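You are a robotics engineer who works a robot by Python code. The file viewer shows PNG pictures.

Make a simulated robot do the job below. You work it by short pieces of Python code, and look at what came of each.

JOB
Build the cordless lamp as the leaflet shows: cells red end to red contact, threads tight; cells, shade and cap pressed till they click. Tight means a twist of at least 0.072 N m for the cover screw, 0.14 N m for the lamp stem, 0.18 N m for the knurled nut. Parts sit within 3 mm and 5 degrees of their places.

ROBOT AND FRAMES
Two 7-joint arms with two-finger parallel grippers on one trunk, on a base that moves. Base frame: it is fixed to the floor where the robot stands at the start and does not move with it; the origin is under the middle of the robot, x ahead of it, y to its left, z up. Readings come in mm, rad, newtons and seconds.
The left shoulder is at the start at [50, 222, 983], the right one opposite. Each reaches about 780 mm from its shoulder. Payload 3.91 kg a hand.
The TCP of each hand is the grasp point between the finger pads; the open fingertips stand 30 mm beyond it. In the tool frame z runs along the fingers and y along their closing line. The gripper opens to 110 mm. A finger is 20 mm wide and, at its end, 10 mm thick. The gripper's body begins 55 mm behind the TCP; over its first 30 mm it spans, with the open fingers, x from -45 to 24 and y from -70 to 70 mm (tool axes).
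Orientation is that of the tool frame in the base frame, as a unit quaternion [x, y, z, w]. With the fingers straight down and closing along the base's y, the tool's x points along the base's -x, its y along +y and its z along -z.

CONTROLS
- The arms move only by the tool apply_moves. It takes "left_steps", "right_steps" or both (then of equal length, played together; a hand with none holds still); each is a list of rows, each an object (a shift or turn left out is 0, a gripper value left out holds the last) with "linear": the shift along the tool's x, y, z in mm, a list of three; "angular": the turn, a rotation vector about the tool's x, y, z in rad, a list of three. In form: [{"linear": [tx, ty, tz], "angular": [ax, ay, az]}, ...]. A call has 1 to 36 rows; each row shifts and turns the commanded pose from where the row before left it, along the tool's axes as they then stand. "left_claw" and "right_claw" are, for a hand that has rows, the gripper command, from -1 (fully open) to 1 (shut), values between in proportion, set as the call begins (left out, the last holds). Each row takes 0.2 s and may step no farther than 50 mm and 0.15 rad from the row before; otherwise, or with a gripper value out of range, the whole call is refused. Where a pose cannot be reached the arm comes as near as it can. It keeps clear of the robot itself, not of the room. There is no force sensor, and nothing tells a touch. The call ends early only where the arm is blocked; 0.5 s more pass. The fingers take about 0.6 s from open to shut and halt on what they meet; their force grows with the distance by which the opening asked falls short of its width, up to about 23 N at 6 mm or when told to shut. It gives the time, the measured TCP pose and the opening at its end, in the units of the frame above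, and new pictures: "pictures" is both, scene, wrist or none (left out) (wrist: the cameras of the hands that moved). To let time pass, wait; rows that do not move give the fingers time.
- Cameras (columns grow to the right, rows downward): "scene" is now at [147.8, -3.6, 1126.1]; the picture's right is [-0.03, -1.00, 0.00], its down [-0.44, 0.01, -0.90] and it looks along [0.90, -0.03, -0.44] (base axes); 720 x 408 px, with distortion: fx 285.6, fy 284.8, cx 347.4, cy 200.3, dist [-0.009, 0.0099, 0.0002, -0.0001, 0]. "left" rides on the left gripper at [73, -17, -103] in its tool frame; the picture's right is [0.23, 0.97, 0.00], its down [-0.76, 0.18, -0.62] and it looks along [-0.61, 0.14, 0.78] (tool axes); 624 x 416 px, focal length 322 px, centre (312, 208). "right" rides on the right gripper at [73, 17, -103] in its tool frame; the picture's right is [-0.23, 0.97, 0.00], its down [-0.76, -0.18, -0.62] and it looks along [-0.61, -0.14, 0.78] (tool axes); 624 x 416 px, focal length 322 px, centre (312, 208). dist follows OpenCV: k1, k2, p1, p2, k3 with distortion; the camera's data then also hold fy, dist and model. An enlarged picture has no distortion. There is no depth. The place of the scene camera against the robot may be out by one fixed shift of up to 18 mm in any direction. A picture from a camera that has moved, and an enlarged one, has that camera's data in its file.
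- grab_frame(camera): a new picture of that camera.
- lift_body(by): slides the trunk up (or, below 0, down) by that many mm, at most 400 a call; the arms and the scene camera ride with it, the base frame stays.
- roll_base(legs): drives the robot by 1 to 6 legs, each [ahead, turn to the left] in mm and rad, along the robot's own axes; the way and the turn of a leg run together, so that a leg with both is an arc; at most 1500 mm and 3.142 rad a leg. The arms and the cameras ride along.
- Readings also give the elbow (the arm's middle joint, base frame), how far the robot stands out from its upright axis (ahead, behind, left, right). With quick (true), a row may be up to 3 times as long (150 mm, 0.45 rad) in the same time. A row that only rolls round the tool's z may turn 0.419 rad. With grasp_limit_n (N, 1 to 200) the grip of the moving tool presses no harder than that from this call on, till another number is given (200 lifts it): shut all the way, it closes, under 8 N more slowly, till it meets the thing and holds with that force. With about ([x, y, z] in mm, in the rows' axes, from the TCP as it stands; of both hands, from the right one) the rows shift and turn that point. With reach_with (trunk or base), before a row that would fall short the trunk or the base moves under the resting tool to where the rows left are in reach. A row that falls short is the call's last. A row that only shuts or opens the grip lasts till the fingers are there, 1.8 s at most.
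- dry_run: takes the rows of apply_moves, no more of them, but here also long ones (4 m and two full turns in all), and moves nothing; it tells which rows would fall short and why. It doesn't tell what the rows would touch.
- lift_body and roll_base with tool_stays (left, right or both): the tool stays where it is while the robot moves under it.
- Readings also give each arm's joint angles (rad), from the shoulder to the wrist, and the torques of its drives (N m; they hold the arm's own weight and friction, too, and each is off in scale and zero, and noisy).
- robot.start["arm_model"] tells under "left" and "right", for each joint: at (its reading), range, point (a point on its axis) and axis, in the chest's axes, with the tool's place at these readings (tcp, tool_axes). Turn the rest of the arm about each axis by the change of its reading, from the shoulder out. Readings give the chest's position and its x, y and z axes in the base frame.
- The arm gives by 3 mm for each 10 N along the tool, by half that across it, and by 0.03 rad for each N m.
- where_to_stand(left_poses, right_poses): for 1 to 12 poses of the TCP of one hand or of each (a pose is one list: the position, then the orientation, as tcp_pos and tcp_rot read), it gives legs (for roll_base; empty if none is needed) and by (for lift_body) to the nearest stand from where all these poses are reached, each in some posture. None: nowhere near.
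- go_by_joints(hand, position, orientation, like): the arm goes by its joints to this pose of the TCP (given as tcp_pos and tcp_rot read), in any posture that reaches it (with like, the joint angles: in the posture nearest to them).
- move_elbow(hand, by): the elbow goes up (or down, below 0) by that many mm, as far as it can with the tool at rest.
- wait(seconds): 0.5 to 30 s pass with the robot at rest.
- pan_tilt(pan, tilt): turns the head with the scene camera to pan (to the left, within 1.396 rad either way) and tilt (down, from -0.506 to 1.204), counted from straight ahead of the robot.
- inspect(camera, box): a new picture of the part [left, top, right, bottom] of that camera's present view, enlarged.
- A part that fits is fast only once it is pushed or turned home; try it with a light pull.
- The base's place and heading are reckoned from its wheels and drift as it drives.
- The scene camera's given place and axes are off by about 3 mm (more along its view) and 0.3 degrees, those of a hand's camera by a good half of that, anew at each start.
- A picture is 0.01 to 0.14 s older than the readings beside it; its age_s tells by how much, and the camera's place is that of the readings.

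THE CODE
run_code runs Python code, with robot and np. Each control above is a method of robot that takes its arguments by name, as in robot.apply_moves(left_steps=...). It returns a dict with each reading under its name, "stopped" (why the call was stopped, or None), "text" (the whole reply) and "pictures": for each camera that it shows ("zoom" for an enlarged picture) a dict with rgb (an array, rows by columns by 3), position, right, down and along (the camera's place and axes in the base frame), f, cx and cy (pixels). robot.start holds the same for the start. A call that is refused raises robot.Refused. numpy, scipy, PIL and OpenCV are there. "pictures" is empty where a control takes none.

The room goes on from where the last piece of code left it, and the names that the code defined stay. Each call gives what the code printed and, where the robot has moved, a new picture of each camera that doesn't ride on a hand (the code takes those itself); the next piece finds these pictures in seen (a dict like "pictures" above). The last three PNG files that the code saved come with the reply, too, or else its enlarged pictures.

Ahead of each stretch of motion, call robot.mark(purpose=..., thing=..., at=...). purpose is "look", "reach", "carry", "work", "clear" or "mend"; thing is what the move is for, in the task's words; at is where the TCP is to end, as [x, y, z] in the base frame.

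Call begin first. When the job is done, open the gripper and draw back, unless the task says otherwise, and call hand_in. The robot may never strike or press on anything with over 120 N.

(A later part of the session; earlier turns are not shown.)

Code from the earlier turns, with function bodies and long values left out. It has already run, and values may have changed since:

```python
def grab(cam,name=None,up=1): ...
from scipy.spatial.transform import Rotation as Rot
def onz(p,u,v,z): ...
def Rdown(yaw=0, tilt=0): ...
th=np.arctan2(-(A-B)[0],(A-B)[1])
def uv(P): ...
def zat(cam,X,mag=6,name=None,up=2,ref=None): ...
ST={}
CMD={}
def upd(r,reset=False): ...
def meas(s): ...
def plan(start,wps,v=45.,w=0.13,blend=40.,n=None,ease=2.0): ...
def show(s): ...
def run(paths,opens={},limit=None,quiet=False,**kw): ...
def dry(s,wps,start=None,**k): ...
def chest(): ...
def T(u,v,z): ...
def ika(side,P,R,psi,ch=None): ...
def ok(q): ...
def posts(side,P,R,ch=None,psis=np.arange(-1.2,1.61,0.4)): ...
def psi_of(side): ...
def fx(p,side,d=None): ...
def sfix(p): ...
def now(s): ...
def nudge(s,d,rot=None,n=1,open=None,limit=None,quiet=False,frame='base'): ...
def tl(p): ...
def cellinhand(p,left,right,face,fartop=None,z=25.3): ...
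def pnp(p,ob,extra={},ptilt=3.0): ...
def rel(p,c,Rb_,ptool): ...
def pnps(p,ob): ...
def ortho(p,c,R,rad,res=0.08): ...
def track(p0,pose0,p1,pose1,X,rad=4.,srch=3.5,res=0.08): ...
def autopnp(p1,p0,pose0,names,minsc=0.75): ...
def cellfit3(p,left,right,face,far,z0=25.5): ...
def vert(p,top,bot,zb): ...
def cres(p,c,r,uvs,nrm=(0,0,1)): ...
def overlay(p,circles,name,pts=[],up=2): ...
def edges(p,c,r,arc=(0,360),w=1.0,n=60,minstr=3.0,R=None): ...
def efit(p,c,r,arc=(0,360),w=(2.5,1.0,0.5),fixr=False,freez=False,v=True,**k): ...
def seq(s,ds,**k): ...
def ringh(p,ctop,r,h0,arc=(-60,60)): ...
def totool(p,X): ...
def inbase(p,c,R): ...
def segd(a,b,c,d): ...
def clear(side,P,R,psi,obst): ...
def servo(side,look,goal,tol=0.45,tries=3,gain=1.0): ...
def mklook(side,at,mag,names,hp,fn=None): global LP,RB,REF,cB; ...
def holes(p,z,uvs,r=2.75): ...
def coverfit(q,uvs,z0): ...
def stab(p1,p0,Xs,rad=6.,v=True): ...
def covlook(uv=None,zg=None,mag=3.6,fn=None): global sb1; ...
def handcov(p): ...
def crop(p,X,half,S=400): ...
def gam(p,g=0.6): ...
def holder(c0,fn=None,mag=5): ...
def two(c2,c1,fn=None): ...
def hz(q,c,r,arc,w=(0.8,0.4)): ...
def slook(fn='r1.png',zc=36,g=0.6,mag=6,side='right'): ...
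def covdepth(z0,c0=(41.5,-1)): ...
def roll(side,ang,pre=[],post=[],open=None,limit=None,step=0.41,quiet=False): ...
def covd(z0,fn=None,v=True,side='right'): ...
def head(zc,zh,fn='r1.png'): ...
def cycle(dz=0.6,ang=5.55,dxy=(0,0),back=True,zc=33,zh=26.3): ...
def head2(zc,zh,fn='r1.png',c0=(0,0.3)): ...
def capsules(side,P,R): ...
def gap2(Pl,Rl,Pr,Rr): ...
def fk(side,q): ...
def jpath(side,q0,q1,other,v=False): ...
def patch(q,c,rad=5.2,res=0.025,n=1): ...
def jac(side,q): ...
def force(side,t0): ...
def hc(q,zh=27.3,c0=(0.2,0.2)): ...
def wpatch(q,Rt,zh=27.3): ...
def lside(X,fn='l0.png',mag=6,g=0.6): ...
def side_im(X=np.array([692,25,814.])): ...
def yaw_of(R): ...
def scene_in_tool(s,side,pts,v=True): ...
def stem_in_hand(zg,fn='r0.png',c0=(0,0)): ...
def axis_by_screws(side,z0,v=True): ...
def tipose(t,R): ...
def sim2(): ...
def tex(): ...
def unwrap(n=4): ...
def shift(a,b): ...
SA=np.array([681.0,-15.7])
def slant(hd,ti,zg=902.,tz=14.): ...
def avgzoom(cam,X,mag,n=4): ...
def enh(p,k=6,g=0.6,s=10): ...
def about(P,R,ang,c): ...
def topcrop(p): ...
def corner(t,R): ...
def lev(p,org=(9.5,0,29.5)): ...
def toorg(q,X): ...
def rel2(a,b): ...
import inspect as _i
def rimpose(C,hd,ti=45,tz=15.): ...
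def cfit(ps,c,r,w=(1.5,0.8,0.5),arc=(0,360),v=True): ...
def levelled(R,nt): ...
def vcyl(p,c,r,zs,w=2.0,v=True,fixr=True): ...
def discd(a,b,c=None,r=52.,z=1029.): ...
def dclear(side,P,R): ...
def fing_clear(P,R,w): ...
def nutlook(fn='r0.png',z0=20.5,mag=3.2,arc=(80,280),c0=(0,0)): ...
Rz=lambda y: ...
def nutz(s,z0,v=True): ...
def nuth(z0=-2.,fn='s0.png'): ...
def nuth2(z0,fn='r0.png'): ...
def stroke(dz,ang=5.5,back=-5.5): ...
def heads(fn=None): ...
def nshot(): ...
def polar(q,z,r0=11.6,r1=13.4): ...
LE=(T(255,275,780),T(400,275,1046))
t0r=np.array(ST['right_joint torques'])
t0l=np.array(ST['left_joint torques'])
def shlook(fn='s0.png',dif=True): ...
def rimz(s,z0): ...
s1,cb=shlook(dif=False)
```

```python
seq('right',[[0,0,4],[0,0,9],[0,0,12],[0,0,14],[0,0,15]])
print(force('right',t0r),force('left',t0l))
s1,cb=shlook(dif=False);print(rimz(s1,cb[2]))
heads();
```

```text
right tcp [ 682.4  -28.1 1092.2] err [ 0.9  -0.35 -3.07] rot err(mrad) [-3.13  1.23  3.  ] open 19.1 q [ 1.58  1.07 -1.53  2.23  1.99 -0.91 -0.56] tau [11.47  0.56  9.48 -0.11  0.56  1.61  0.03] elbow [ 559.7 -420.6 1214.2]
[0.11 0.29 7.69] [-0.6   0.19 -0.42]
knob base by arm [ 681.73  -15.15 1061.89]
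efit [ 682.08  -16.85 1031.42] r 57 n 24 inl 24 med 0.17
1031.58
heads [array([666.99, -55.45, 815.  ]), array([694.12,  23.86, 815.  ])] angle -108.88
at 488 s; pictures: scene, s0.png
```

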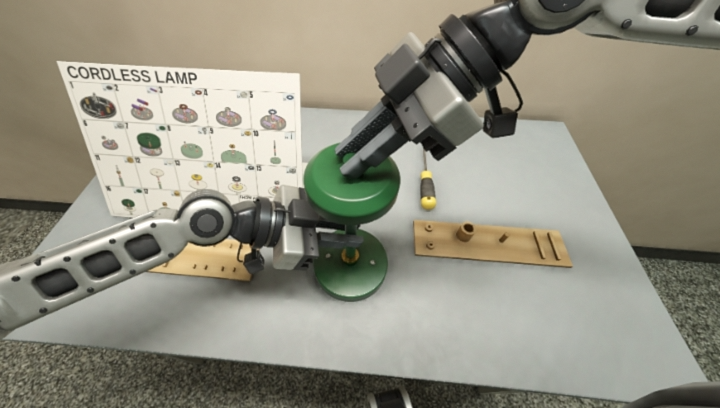

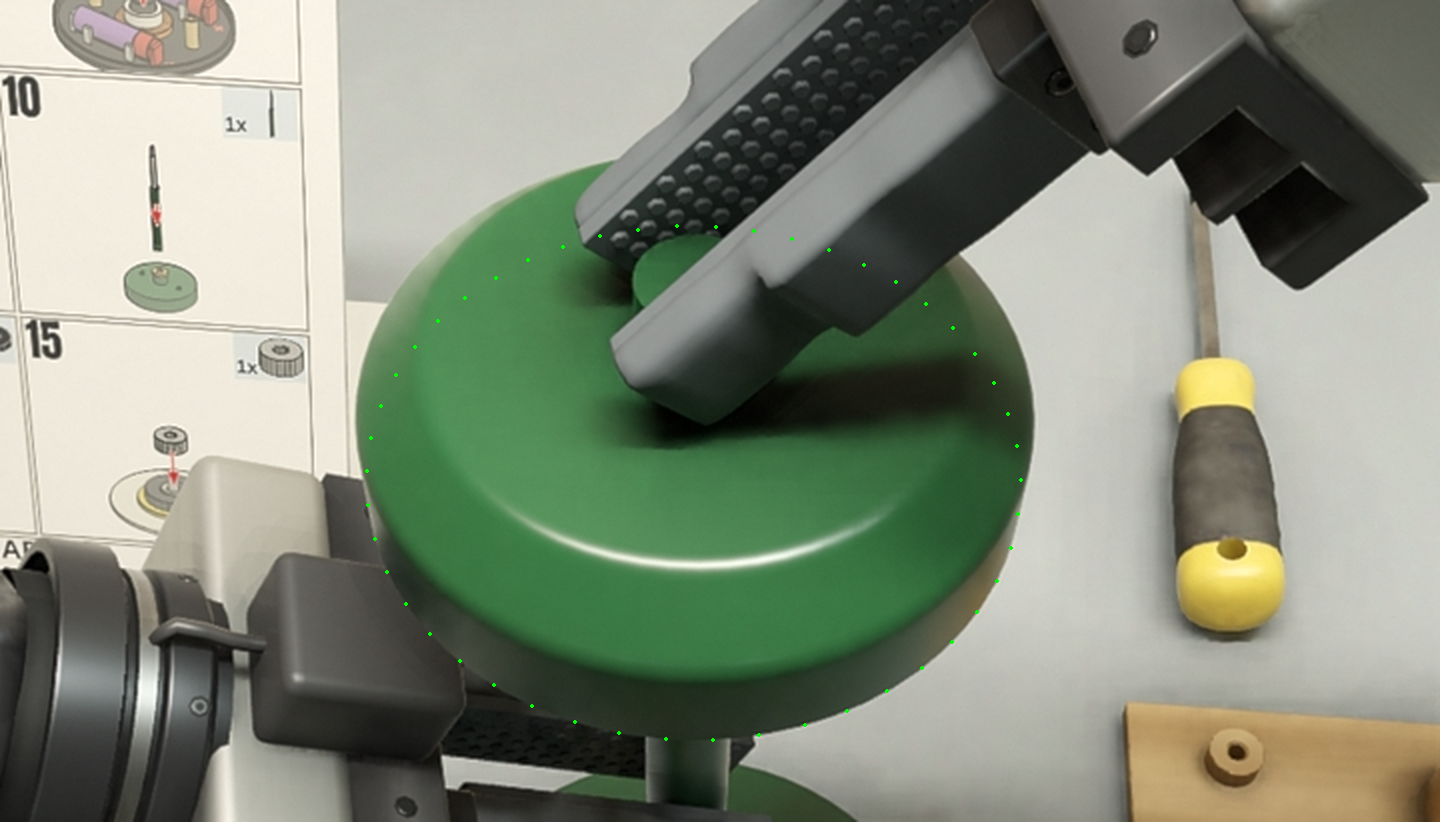

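```python
seq('right',[[0,0,-2],[0,0,-3.2]])
robot.mark(purpose='clear',thing='shade',at=[float(x) for x in CMD['right'][0]])
run({'right':[CMD['right']],'left':[CMD['left']]},{'right':50,'left':55})
s1,cb=shlook(dif=False);print(rimz(s1,cb[2]))
robot.mark(purpose='look',thing='way to the cap behind the leaflet',at=[float(x) for x in CMD['left'][0]])
r=upd(robot.pan_tilt(pan=1.0,tilt=0.6))
p=grab('scene','s1.png',2)
print(r['stands out'])
```

```text
right tcp [ 681.9  -27.5 1092.1] err [0.4  0.25 0.03] rot err(mrad) [-3.63 -0.86  0.58] open 19.1 q [ 1.58  1.07 -1.53  2.23  1.99 -0.91 -0.56] tau [10.03  0.8   7.8  -0.89  0.17  1.23 -0.13] elbow [ 558.3 -419.3 1217.7]
right tcp [ 683.3  -26.8 1091.4] err [ 1.8   0.95 -0.67] rot err(mrad) [-3.08 -1.39  1.92] open 50.3 q [ 1.58  1.07 -1.53  2.23  1.98 -0.91 -0.56] tau [ 7.92  1.29  6.31  0.12  0.23  0.66 -0.11] elbow [ 558.3 -419.3 1217.7]
left tcp [681.2  -2.7 919.5] err [0.57 0.63 0.93] rot err(mrad) [ 0.31  2.9  -1.22] open 54.5 q [ 0.78  0.59 -1.35  1.87  1.55 -0.57 -0.76] tau [8.36 1.   4.24 3.79 0.21 0.54 0.08] elbow [ 559.4  426.8 1034.1]
knob base by arm [ 682.72  -13.85 1061.09]
efit [ 681.17  -16.57 1030.84] r 57 n 24 inl 23 med 0.31
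1029.32
[401.0, 293.0, 436.0, 532.0]
at 491 s; pictures: scene, s0.png, s1.png
```

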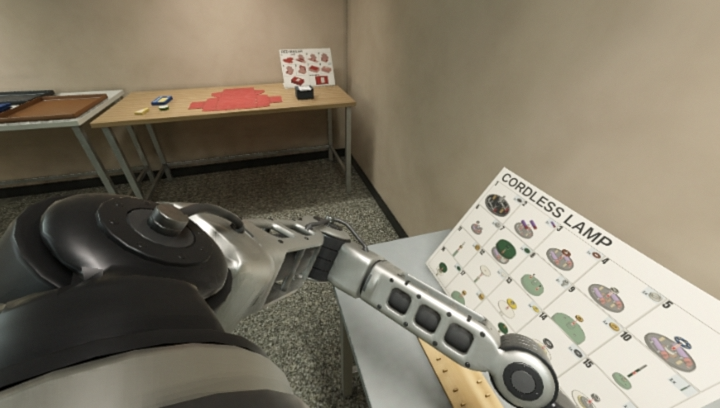

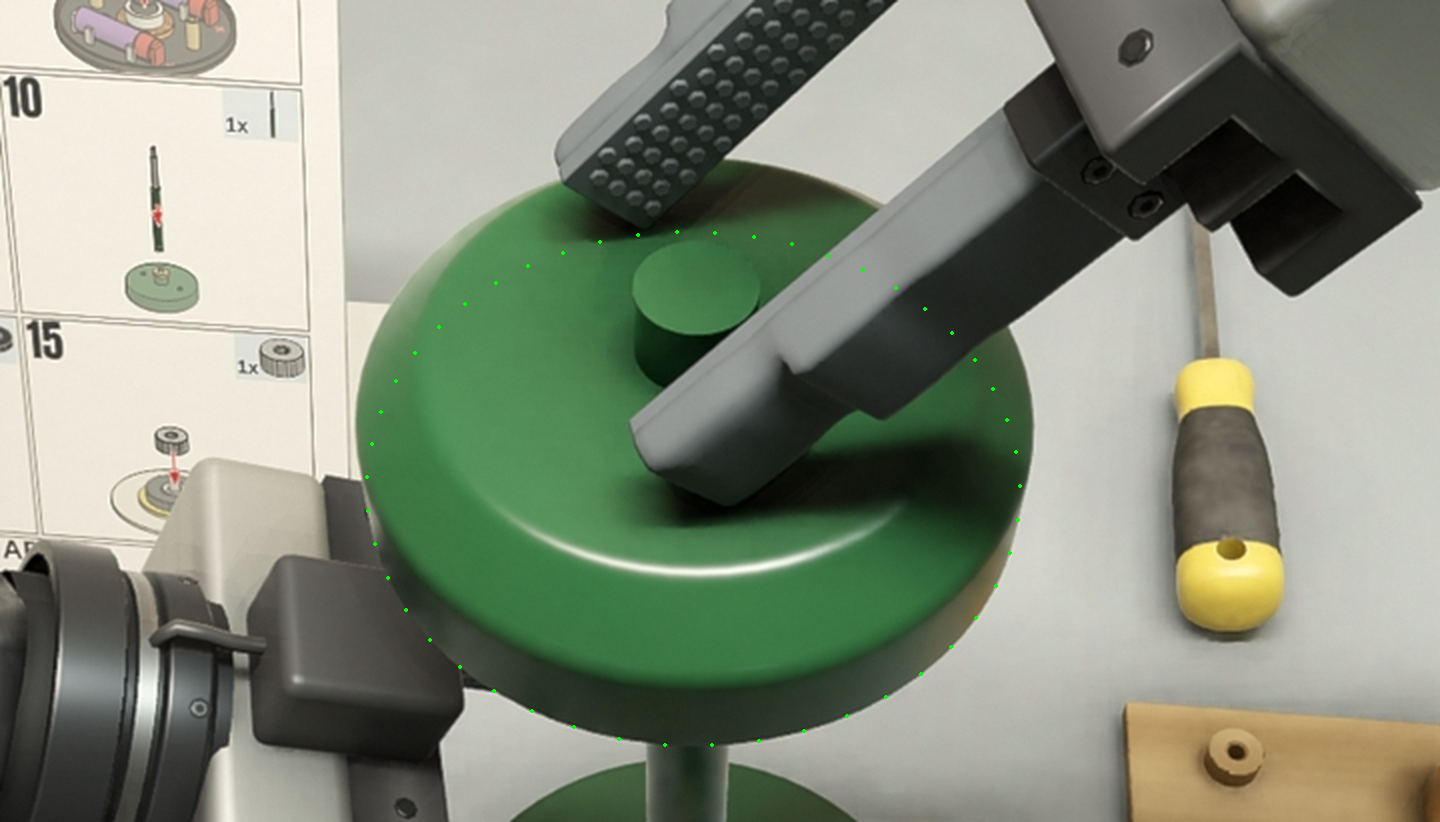

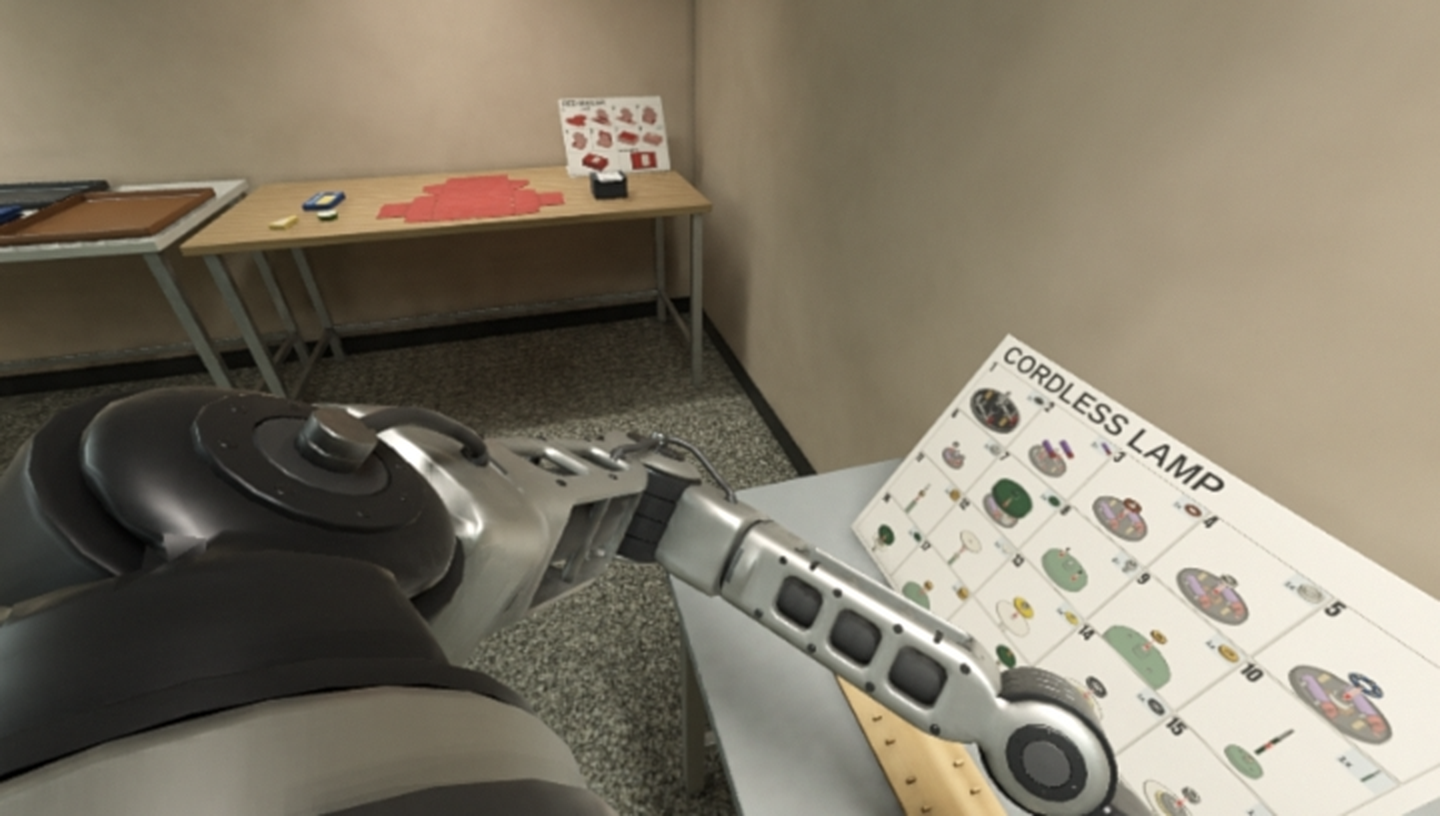

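```python
pf=sfix(p)
for nm,(u_,v_,z) in {'bench leg R':(697,380,0),'wall base a':(800,474,0),'wall base b':(705,325,0),'bench front corner':(710,206,780),'bench front corner L':(182,248,780),'table left edge a':(740,491,779.5),'table left edge b':(895,461,779.5),'leaflet bottom L':(853,526,779.5),'front edge':(700,680,779.5),'leg':(695,790,0)}.items():
    X=onz(pf,u_/2,v_/2,z);print(nm,np.round(uv(X)))
print(onz(pf,1008/2,335/2,1046),uv(onz(pf,1008/2,335/2,1046)))
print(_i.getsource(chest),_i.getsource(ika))
print(robot.start['text'][:1500])
```

```text
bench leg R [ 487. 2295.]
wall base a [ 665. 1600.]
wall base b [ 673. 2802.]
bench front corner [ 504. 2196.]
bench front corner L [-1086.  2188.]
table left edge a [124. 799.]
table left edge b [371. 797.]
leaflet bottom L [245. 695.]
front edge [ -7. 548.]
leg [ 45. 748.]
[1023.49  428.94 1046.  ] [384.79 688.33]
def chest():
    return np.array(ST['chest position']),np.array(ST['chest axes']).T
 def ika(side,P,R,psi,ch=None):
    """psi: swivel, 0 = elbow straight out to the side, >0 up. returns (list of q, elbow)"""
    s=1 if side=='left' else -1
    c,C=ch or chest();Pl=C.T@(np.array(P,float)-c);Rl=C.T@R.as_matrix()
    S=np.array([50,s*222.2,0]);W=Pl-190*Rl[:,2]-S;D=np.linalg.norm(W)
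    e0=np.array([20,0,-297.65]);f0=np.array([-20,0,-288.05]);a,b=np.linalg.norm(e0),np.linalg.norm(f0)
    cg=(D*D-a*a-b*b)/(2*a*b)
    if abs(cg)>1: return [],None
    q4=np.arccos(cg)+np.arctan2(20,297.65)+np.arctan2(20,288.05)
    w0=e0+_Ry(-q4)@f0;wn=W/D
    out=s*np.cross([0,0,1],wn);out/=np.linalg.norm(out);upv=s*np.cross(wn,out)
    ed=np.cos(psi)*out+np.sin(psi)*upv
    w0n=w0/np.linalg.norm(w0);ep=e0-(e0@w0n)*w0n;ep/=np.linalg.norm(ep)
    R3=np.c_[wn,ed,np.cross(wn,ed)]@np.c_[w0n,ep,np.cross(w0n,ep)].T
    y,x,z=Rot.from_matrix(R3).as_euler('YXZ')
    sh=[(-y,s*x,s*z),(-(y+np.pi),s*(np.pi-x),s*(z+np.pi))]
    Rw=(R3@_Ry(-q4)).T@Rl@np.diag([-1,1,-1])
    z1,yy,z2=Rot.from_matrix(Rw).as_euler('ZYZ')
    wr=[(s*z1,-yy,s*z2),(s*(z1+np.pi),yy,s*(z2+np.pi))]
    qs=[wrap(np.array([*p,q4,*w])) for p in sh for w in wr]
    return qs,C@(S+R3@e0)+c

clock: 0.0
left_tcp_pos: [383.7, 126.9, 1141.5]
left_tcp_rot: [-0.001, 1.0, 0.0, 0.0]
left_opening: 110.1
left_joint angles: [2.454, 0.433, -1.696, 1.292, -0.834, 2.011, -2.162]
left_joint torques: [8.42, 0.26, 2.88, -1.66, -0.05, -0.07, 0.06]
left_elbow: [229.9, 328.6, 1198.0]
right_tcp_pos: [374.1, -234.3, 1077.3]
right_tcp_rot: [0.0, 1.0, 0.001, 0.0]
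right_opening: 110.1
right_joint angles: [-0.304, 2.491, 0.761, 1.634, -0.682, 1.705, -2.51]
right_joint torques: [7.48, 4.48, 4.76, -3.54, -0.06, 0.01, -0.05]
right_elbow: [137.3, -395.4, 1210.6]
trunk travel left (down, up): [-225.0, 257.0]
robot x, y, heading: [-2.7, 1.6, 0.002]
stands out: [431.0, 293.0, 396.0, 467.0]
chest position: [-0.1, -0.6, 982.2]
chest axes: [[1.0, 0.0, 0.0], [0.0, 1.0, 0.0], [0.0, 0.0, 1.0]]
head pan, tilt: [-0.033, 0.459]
at 491 s; pictures: none, as the robot has not moved
```

```python
P,R=CMD['right'];hdir=R.apply([0,0,1]);hdir[2]=0;hdir/=np.linalg.norm(hdir)
wr=[(P-R.apply([0,0,40])+[0,0,10],R),(T(200,40,1185),R)]
Pl,Rl=CMD['left'];hl_=Rl.apply([0,0,1]);hl_[2]=0;hl_/=np.linalg.norm(hl_)
Rlp=Rdown(th+np.radians(-25),np.radians(45))
wl=[(Pl-95*hl_,Rl),(T(135,400,915),Rlp)]
dry('right',wr);dry('left',wl)
pr_=plan(CMD['right'],wr,n=7,blend=20);pl_=plan(CMD['left'],wl,n=11,blend=30)
print([dclear('left',*p)[0] for p in pl_]);print([min(round(segd(a,b,*LE)-r) for a,b,r in capsules('left',*p).values()) for p in pl_])
def stand(legs,s=None):
    s=np.array(ST['robot x, y, heading'] if s is None else s,float);out=[]
    for d,a in legs:
        for k in range(20):
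            s=s+[d/20*np.cos(s[2]+a/40),d/20*np.sin(s[2]+a/40),a/20];out.append(s)
        print(np.round(uv(s[:2])),round(np.degrees(s[2]-th)),end=' | ')
    print();return np.array(out)
legs=[[-330,0.35],[150,0.925],[720,0],[600,-1.571],[60,0],[150,-1.22]]
o=stand(legs)
U=np.array([uv(x[:2]) for x in o]);print('leg',np.linalg.norm(U-[45,760],axis=1).min(),'corner',np.linalg.norm(U-[0,810],axis=1).min())
```

```text
6 every row is in reach
12 every row is in reach
[32, 53, 88, 107, 121, 134, 146, 152, 158, 162, 163]
[104, 115, 136, 135, 135, 138, 144, 152, 163, 172, 175]
[-469.  -11.] 37 | [-404.  118.] 90 | [-402.  838.] 90 | [ -19. 1219.] 0 | [  41. 1219.] 0 | [ 157. 1138.] -70 | 
leg 394.2736606838992 corner 363.59674726278786
at 491 s; pictures: scene
```

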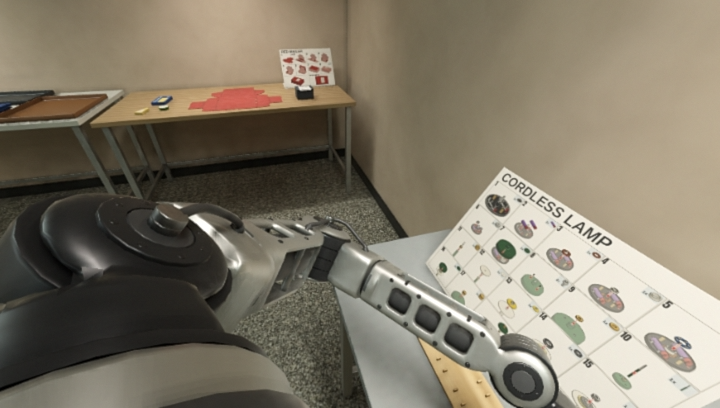

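```python
robot.mark(purpose='clear',thing='lamp',at=[float(x) for x in wr[-1][0]])
run({'right':pr_,'left':pl_})
print(ST['stands out'])
r=upd(robot.pan_tilt(pan=-0.3,tilt=0.8))
sL=sfix(zat('scene',np.r_[SA,960.],2,'s0.png'))
```

```text
right tcp [ 674.2 -145.2 1184.4] err [ 3.02  0.64 -0.6 ] rot err(mrad) [-3.05 -2.92 -1.78] open 50.3 q [ 1.68  1.39 -1.3   2.12  2.35 -1.33 -0.81] tau [ 6.38 -0.54  6.18 -1.09  0.46  0.48 -0.03] elbow [ 472.2 -460.1 1228.1]
left tcp [705.1 220.1 915.5] err [-0.27  1.72  0.5 ] rot err(mrad) [0.5  2.84 5.61] open 54.5 q [ 0.46  1.18 -1.04  2.3   0.59 -0.7   0.51] tau [ 4.68  5.18  3.9   3.66 -0.33  0.45  0.1 ] elbow [ 445.3  539.5 1101.3]
[417.0, 293.0, 557.0, 576.0]
at 496 s; pictures: scene, s0.png
```

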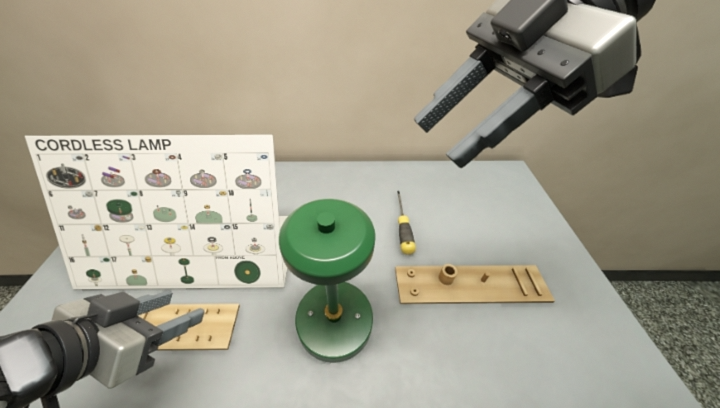

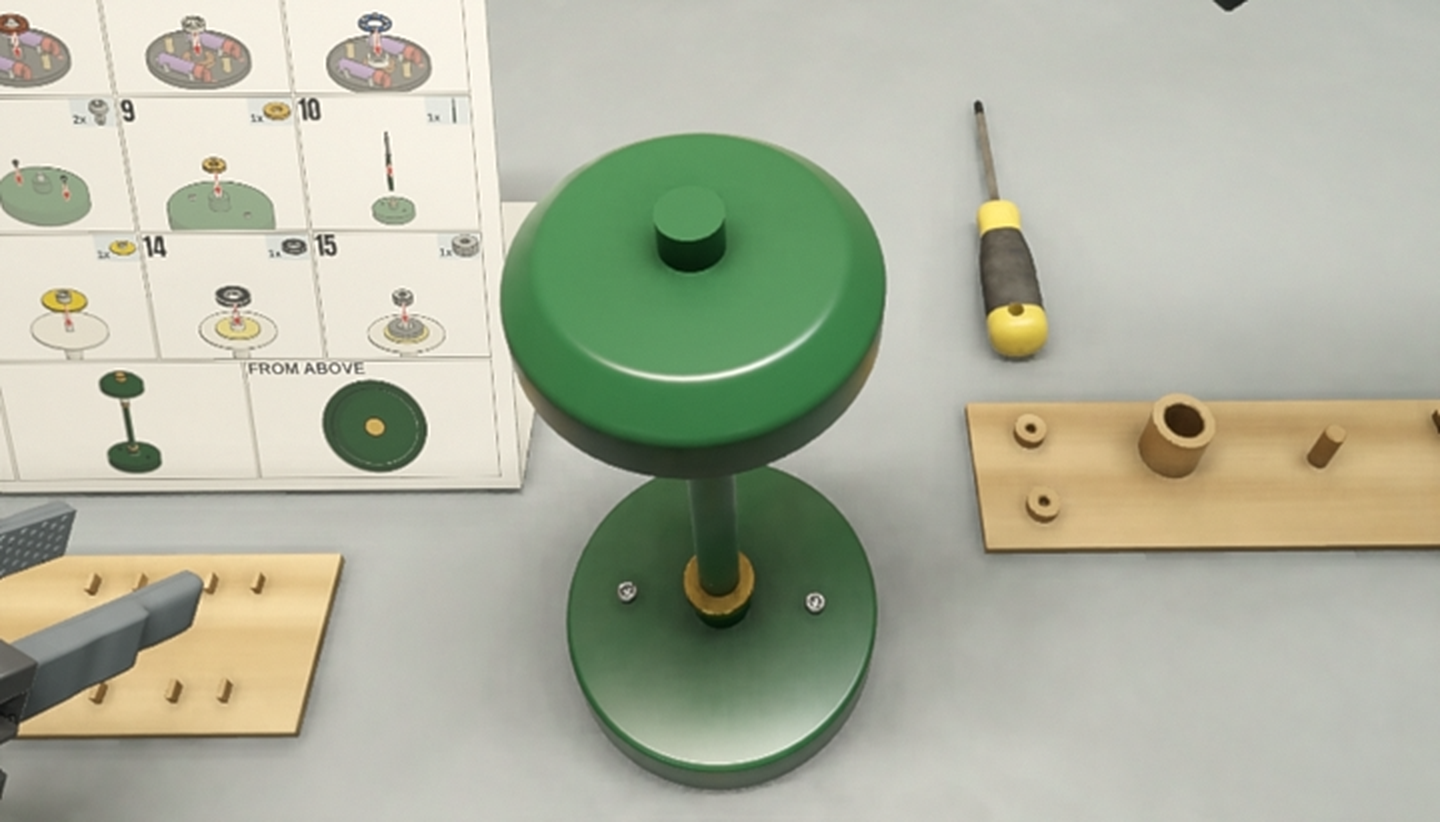

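```python
CAP=T(480,558,790)
robot.mark(purpose='reach',thing='cap',at=[float(CAP[0]),float(CAP[1]),822.])
r=upd(robot.roll_base(legs=legs[:3]),reset=True)
print(r['stopped'],r['robot x, y, heading'],uv(np.array(r['robot x, y, heading'][:2])),np.degrees(r['robot x, y, heading'][2]-th),r['stands out'])
p=sfix(grab('scene','s0.png',2))
```

```text
None [295.7, 790.8, 1.315] [-413.5   841.19] 90.94148348920646 [418.0, 293.0, 557.0, 576.0]
at 503 s; pictures: scene, s0.png
```

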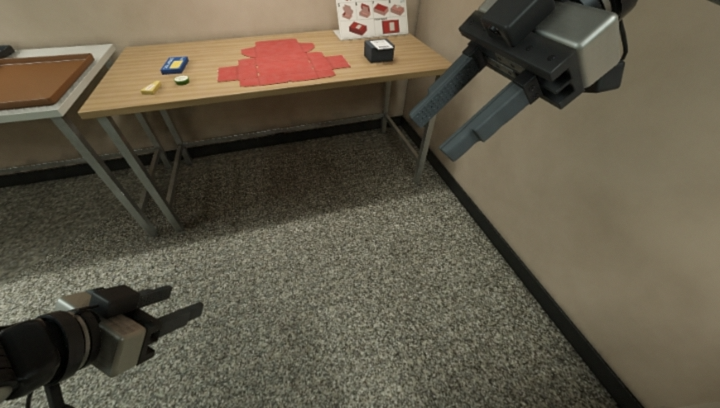

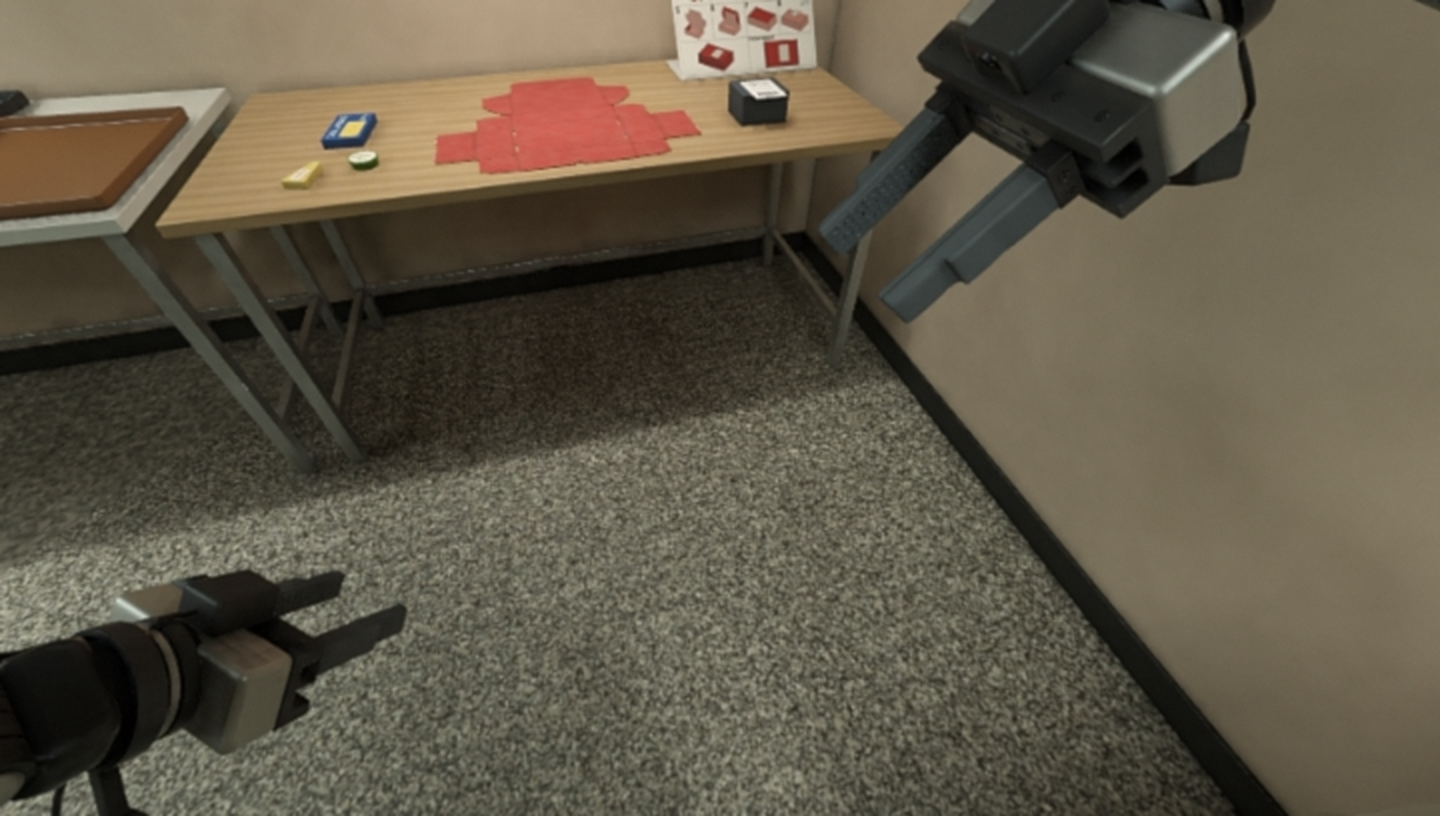

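```python
for a in ((1235,810),(1010,520),(865,335)): print(np.round(uv(onz(p,a[0]/2,a[1]/2,0))))
print('psi',psi_of('left'))
c,C=chest();P,R=meas('left')
for psi in (-0.4,-0.6,-0.8,-1.0,-1.2):
    qs,e=ika('left',P,R,psi);print(psi,np.round(C.T@(e-c)),[q for q in qs if abs(q[1])<1.57 and q[5]<0 and ok(q)>0])
def chest_at(u,v,hd,z=1211.):
    return np.r_[T(u,v,0)[:2],z],Rot.from_euler('z',th+np.radians(hd)).as_matrix()
ch=chest_at(140,1130,-70)
for hd in (-100,-120):
    print(hd);posts('left',*corner(T(480,558,783),Rdown(th+np.radians(hd),np.radians(45))),ch=ch,psis=[-1.2,-.8,-.4,0])
print('vertical');posts('left',T(480,558,812),Rdown(th+np.radians(-100),0),ch=ch,psis=[-.8,-.4,0])
```

```text
[662. 895.]
[ 667. 1552.]
[ 663. 2366.]
psi (np.float64(-0.12), np.float64(1.3))
-0.4 [  78.  466. -169.] [array([ 0.07,  1.  , -0.57,  2.3 ,  0.69, -0.86,  0.21])]
-0.6 [  55.  438. -206.] [array([-0.07,  0.84, -0.37,  2.3 ,  0.72, -0.98,  0.04])]
-0.8 [  36.  402. -238.] [array([-0.14,  0.66, -0.24,  2.3 ,  0.72, -1.1 , -0.12])]
-1.0 [  22.  360. -263.] [array([-0.18,  0.49, -0.13,  2.3 ,  0.71, -1.22, -0.28])]
-1.2 [  15.  312. -282.] [array([-0.19,  0.31, -0.03,  2.3 ,  0.67, -1.34, -0.42])]
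-100
-1.2 elb [460. 986. 987.] [ 0.65  0.12 -0.38  0.9   0.64 -0.76 -0.46] | [ 0.65  0.12 -0.38  0.9  -2.5   0.76  2.68]
-0.8 elb [ 498.  986. 1007.] [ 0.75  0.27 -0.76  0.9   0.85 -0.64 -0.26] | [ 0.75  0.27 -0.76  0.9  -2.29  0.64  2.88]
-0.4 elb [ 527.  977. 1038.] [ 0.89  0.36 -1.17  0.9   1.05 -0.49 -0.07]
0 elb [ 541.  959. 1075.] [ 1.07  0.4  -1.6   0.9   1.24 -0.33  0.11]
-120
-1.2 elb [ 473.  952. 1025.] [ 0.83  0.12 -0.34  0.56  1.05 -0.89 -1.13] | [ 0.83  0.12 -0.34  0.56 -2.09  0.89  2.01]
-0.8 elb [ 494.  954. 1037.] [ 0.88  0.21 -0.73  0.56  1.4  -0.78 -1.08] | [ 0.88  0.21 -0.73  0.56 -1.74  0.78  2.06]
-0.4 elb [ 510.  950. 1054.] [ 0.97  0.28 -1.14  0.56  1.78 -0.67 -1.08] | [ 0.97  0.28 -1.14  0.56 -1.36  0.67  2.06]
0 elb [ 519.  942. 1076.] [ 1.08  0.3  -1.56  0.56  2.24 -0.57 -1.16] | [ 1.08  0.3  -1.56  0.56 -0.91  0.57  1.98]
vertical
out of reach
at 503 s; pictures: none, as the robot has not moved
```

```python
upd(robot.move_elbow(hand='left',by=-130));print(ST['stands out']);show('left')
legs2=[[600,-1.587],[55,0],[145,-1.22]]
stand(legs2)
r=upd(robot.roll_base(legs=legs2),reset=True)
print(r['stopped'],r['robot x, y, heading'],uv(np.array(r['robot x, y, heading'][:2])),np.degrees(r['robot x, y, heading'][2]-th),r['stands out'])
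r=upd(robot.pan_tilt(pan=0.15,tilt=0.7))
p=sfix(grab('scene','s0.png',2))
```

```text
[417.0, 293.0, 471.0, 576.0]
left tcp [ 236.6 1189.8  915.7] err [-0.2 -0.8  0.6] rot err(mrad) [ 0.73  0.22 -1.77] open 54.5 q [-0.14  0.66 -0.22  2.29  0.73 -1.11 -0.14] tau [ 3.8   4.72  1.75  4.73 -0.06  0.58  0.11] elbow [-77.1 920.6 969.7]
[ -36. 1225.] 0 | [  19. 1225.] 0 | [ 131. 1147.] -70 | 
None [911.2, 946.9, -1.488] [ 137.37 1157.03] -69.65858648596328 [417.0, 293.0, 471.0, 576.0]
at 514 s; pictures: scene, s0.png
```

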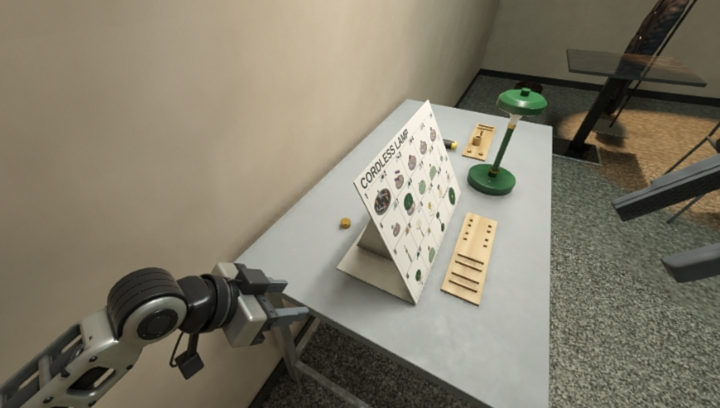

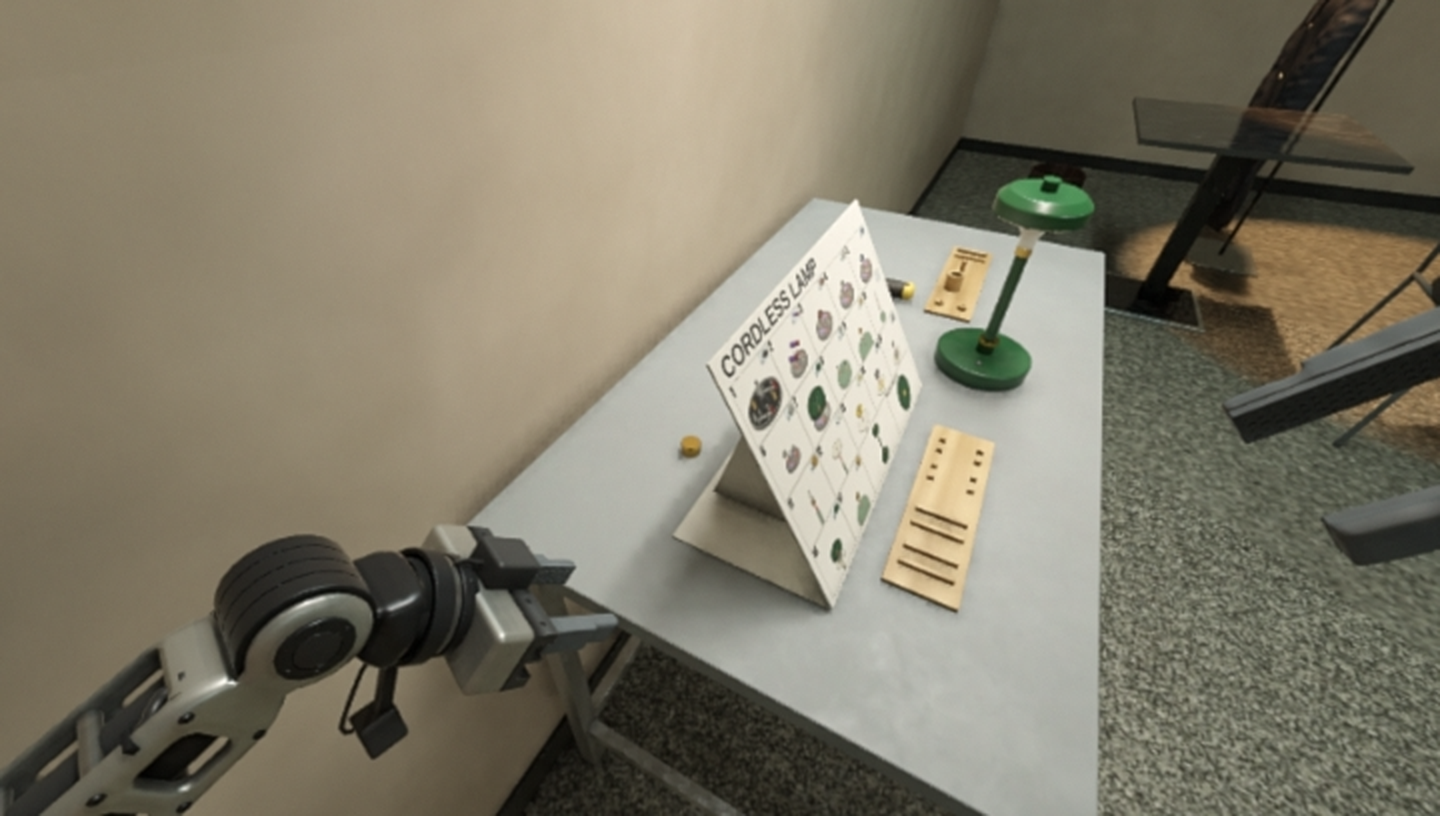

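```python
for nm,(u_,v_,z) in {'cap':(691,442,795),'foot rear L':(675,536,780),'foot front L':(831,607,780),'strut':(715,489,782),'table back corner':(468,523,779.5),'table back far':(812,199,779.5),'table left':(980,815,779.5),'front edge':(1098,815,779.5),'top L':(708,365,1046),'top R':(856,199,1046),'lamp':(983,352,808)}.items():
    X=onz(p,u_/2,v_/2,z);print(nm,np.round(uv(X),1))
CAP=onz(p,691/2,442/2,795)
sc_=sfix(zat('scene',CAP,6,'s0.png'))
sl_=sfix(zat('scene',onz(p,1035/2,225/2,1020),6,'s1.png'))
```

```text
cap [469.6 551.4]
foot rear L [416.3 682.3]
foot front L [229.1 679.8]
strut [408.5 598.1]
table back corner [640.  786.3]
table back far [ 647.6 -384.1]
table left [ 65.8 794.2]
front edge [-15.5 747.8]
top L [373.7 687.8]
top R [378.1 272.1]
lamp [164.2 164.6]
at 514 s; pictures: s0.png, s1.png
```

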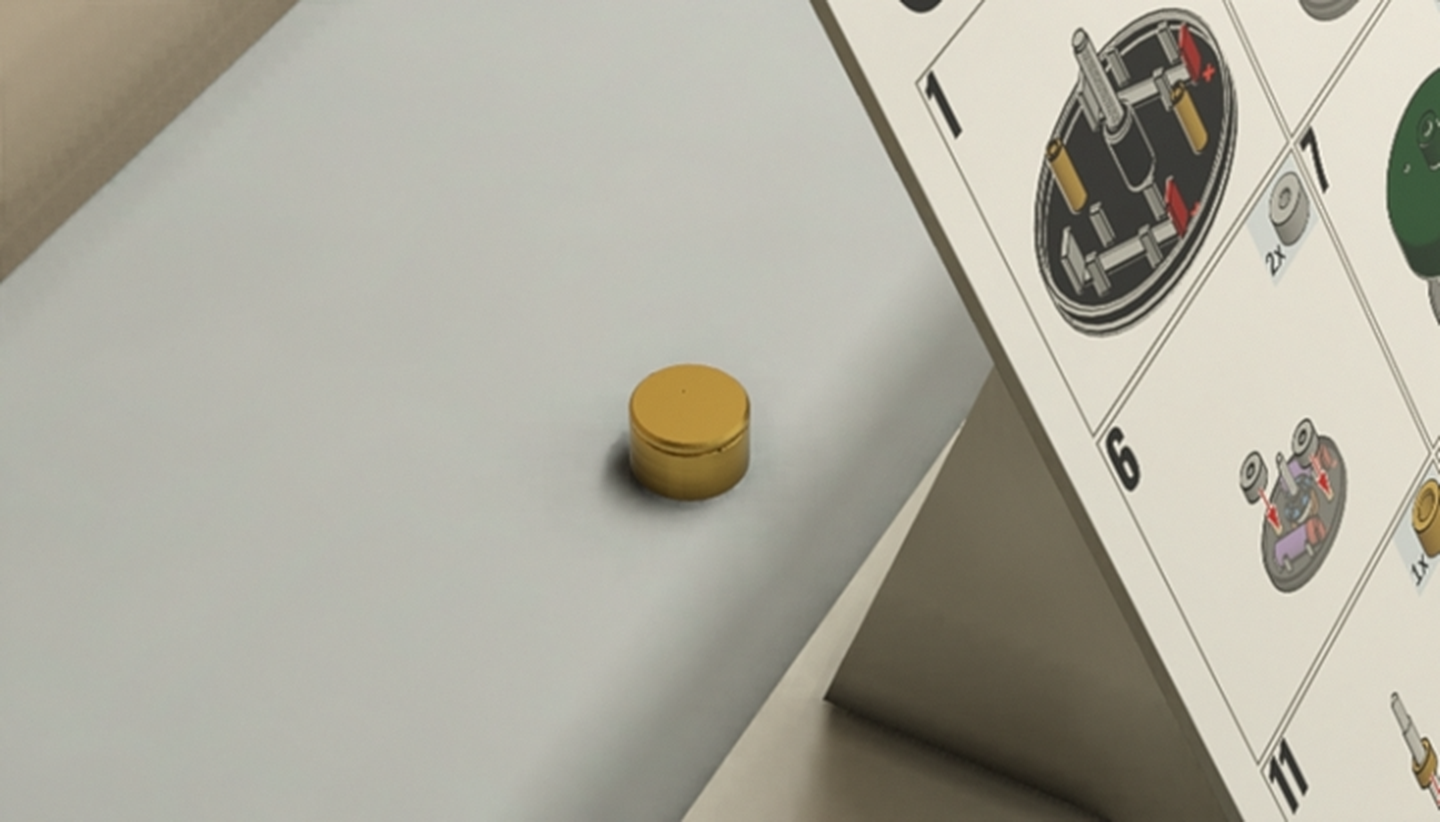

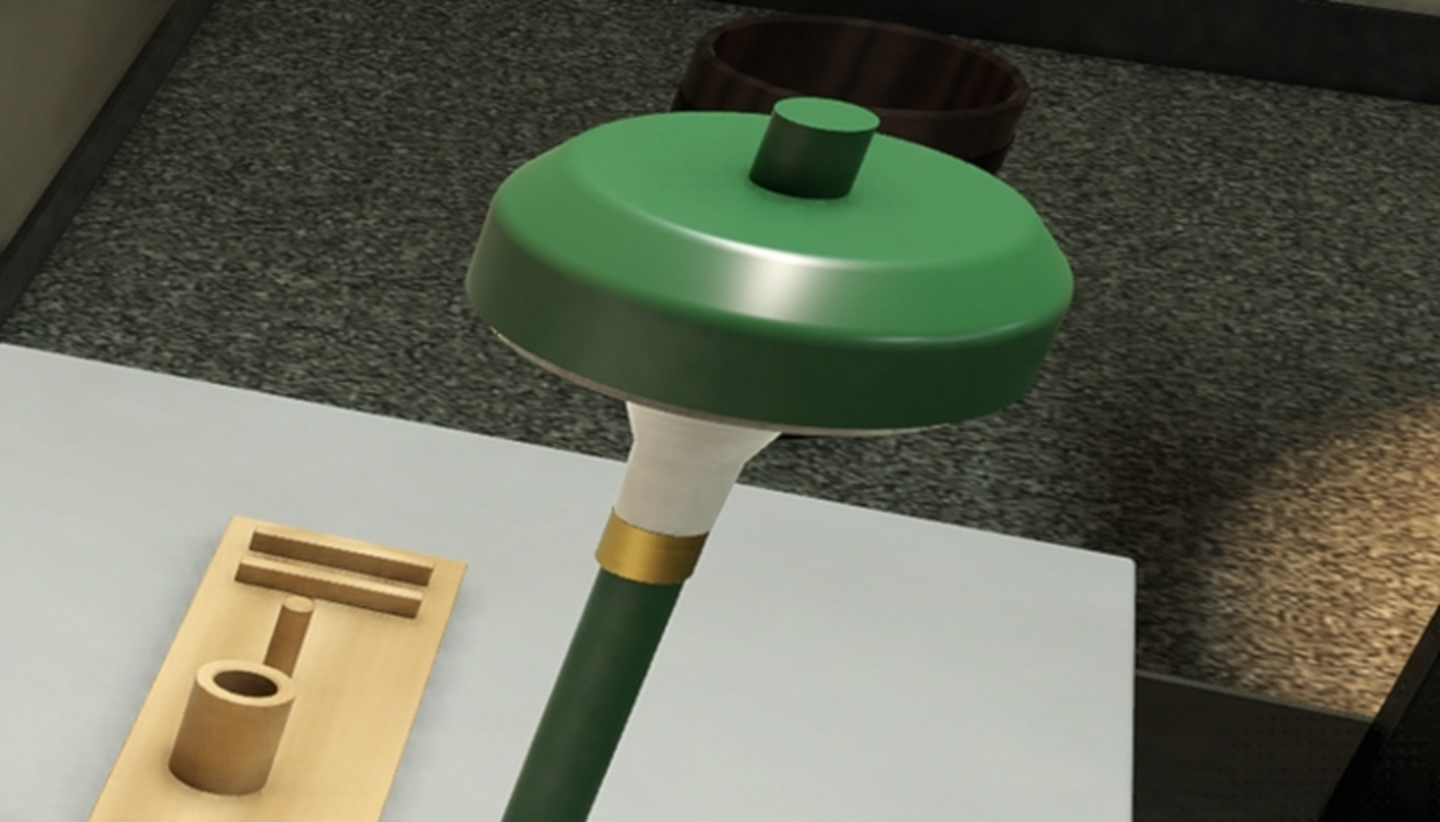

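```python
cb,rb=efit(sc_,onz(sc_,690/2,452/2,779.5),13.5,w=(2.5,1.2,.6),arc=(-70,70))
zt=hz(sc_,cb+[0,0,17],rb-0.5,(110,250),w=(2.5,.8));print('top',zt)
CAP=np.r_[cb[:2],779.5]
Rc=Rdown(th+np.radians(-97),np.radians(45));Pg,_=corner(CAP+[0,0,5],Rc);Pp=Pg-Rc.apply([0,0,35])+[0,0,10]
print(uv(CMD['left'][0]),uv(Pg))
wl=[(T(478,720,880),Rc),(Pp,Rc)]
dry('left',wl+[(Pg,Rc)])
pl_=plan(CMD['left'],wl,v=38,ease=2.5)
edges_=[(T(229,682,780),T(374,688,1046)),(T(374,688,1046),T(378,272,1046)),(T(409,598,780),T(360,598,1010)),(T(409,520,780),T(360,520,1010))]
print([min(round(segd(a,b,*E_)-r) for a,b,r in capsules('left',*p_).values() for E_ in edges_) for p_ in pl_+[(Pg,Rc)]])
posts('left',Pg,Rc,psis=[-.8,-.4,0])
```

```text
efit [1068.43  275.88  779.5 ] r 13.344 n 20 inl 20 med 0.24
top 796.4681348189554
[423.85 864.59] [470.95 567.04]
10 every row is in reach
[176, 167, 155, 145, 125, 108, 90, 69, 57, 47, 41, 17]
-0.8 elb [ 473.  977. 1029.] [ 0.86  0.14 -0.82  0.66  0.86 -0.56 -0.24] | [ 0.86  0.14 -0.82  0.66 -2.29  0.56  2.91]
-0.4 elb [ 493.  969. 1051.] [ 0.97  0.21 -1.22  0.66  1.1  -0.45 -0.08]
0 elb [ 502.  957. 1077.] [ 1.1   0.23 -1.63  0.66  1.37 -0.33  0.03]
at 514 s; pictures: scene
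```

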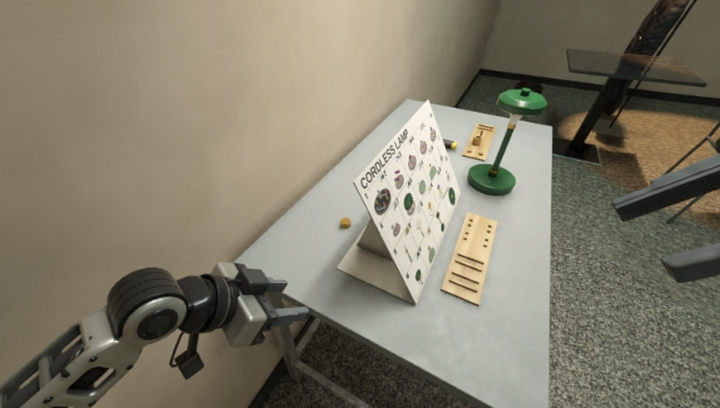

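```python
Rc=Rdown(th+np.radians(-104),np.radians(45));Pg,_=corner(CAP+[0,0,5],Rc);Pp=Pg-Rc.apply([0,0,35])+[0,0,10]
wl=[(T(490,720,880),Rc),(Pp,Rc)]
dry('left',wl+[(Pg,Rc)])
pl_=plan(CMD['left'],wl,v=38,ease=2.5)
print([min(round(segd(a,b,*E_)-r) for a,b,r in capsules('left',*p_).values() for E_ in edges_) for p_ in pl_[-2:]+[(Pg,Rc)]])
robot.mark(purpose='reach',thing='cap',at=[float(x) for x in Pg])
run({'left':pl_},{'left':48})
print(uv(np.array(ST['left_elbow'])))
h1=fx(zat('left',CAP+[0,0,10],2,'l0.png'),'left')
s1=sfix(zat('scene',CAP+[0,0,50],3,'s0.png'))
```

```text
10 every row is in reach
[58, 53, 27]
left tcp [1085.7  310.4  844.2] err [-1.94  0.7  -2.63] rot err(mrad) [ 3.19  1.06 -5.96] open 47.8 q [ 0.71  0.17 -0.48  0.94  0.75 -0.83 -0.46] tau [11.58  1.08  1.05  5.36  0.06  0.56  0.11] elbow [1196.7  709.9 1002.6]
[ 476.08 1005.52]
at 517 s; pictures: scene, l0.png, s0.png
```

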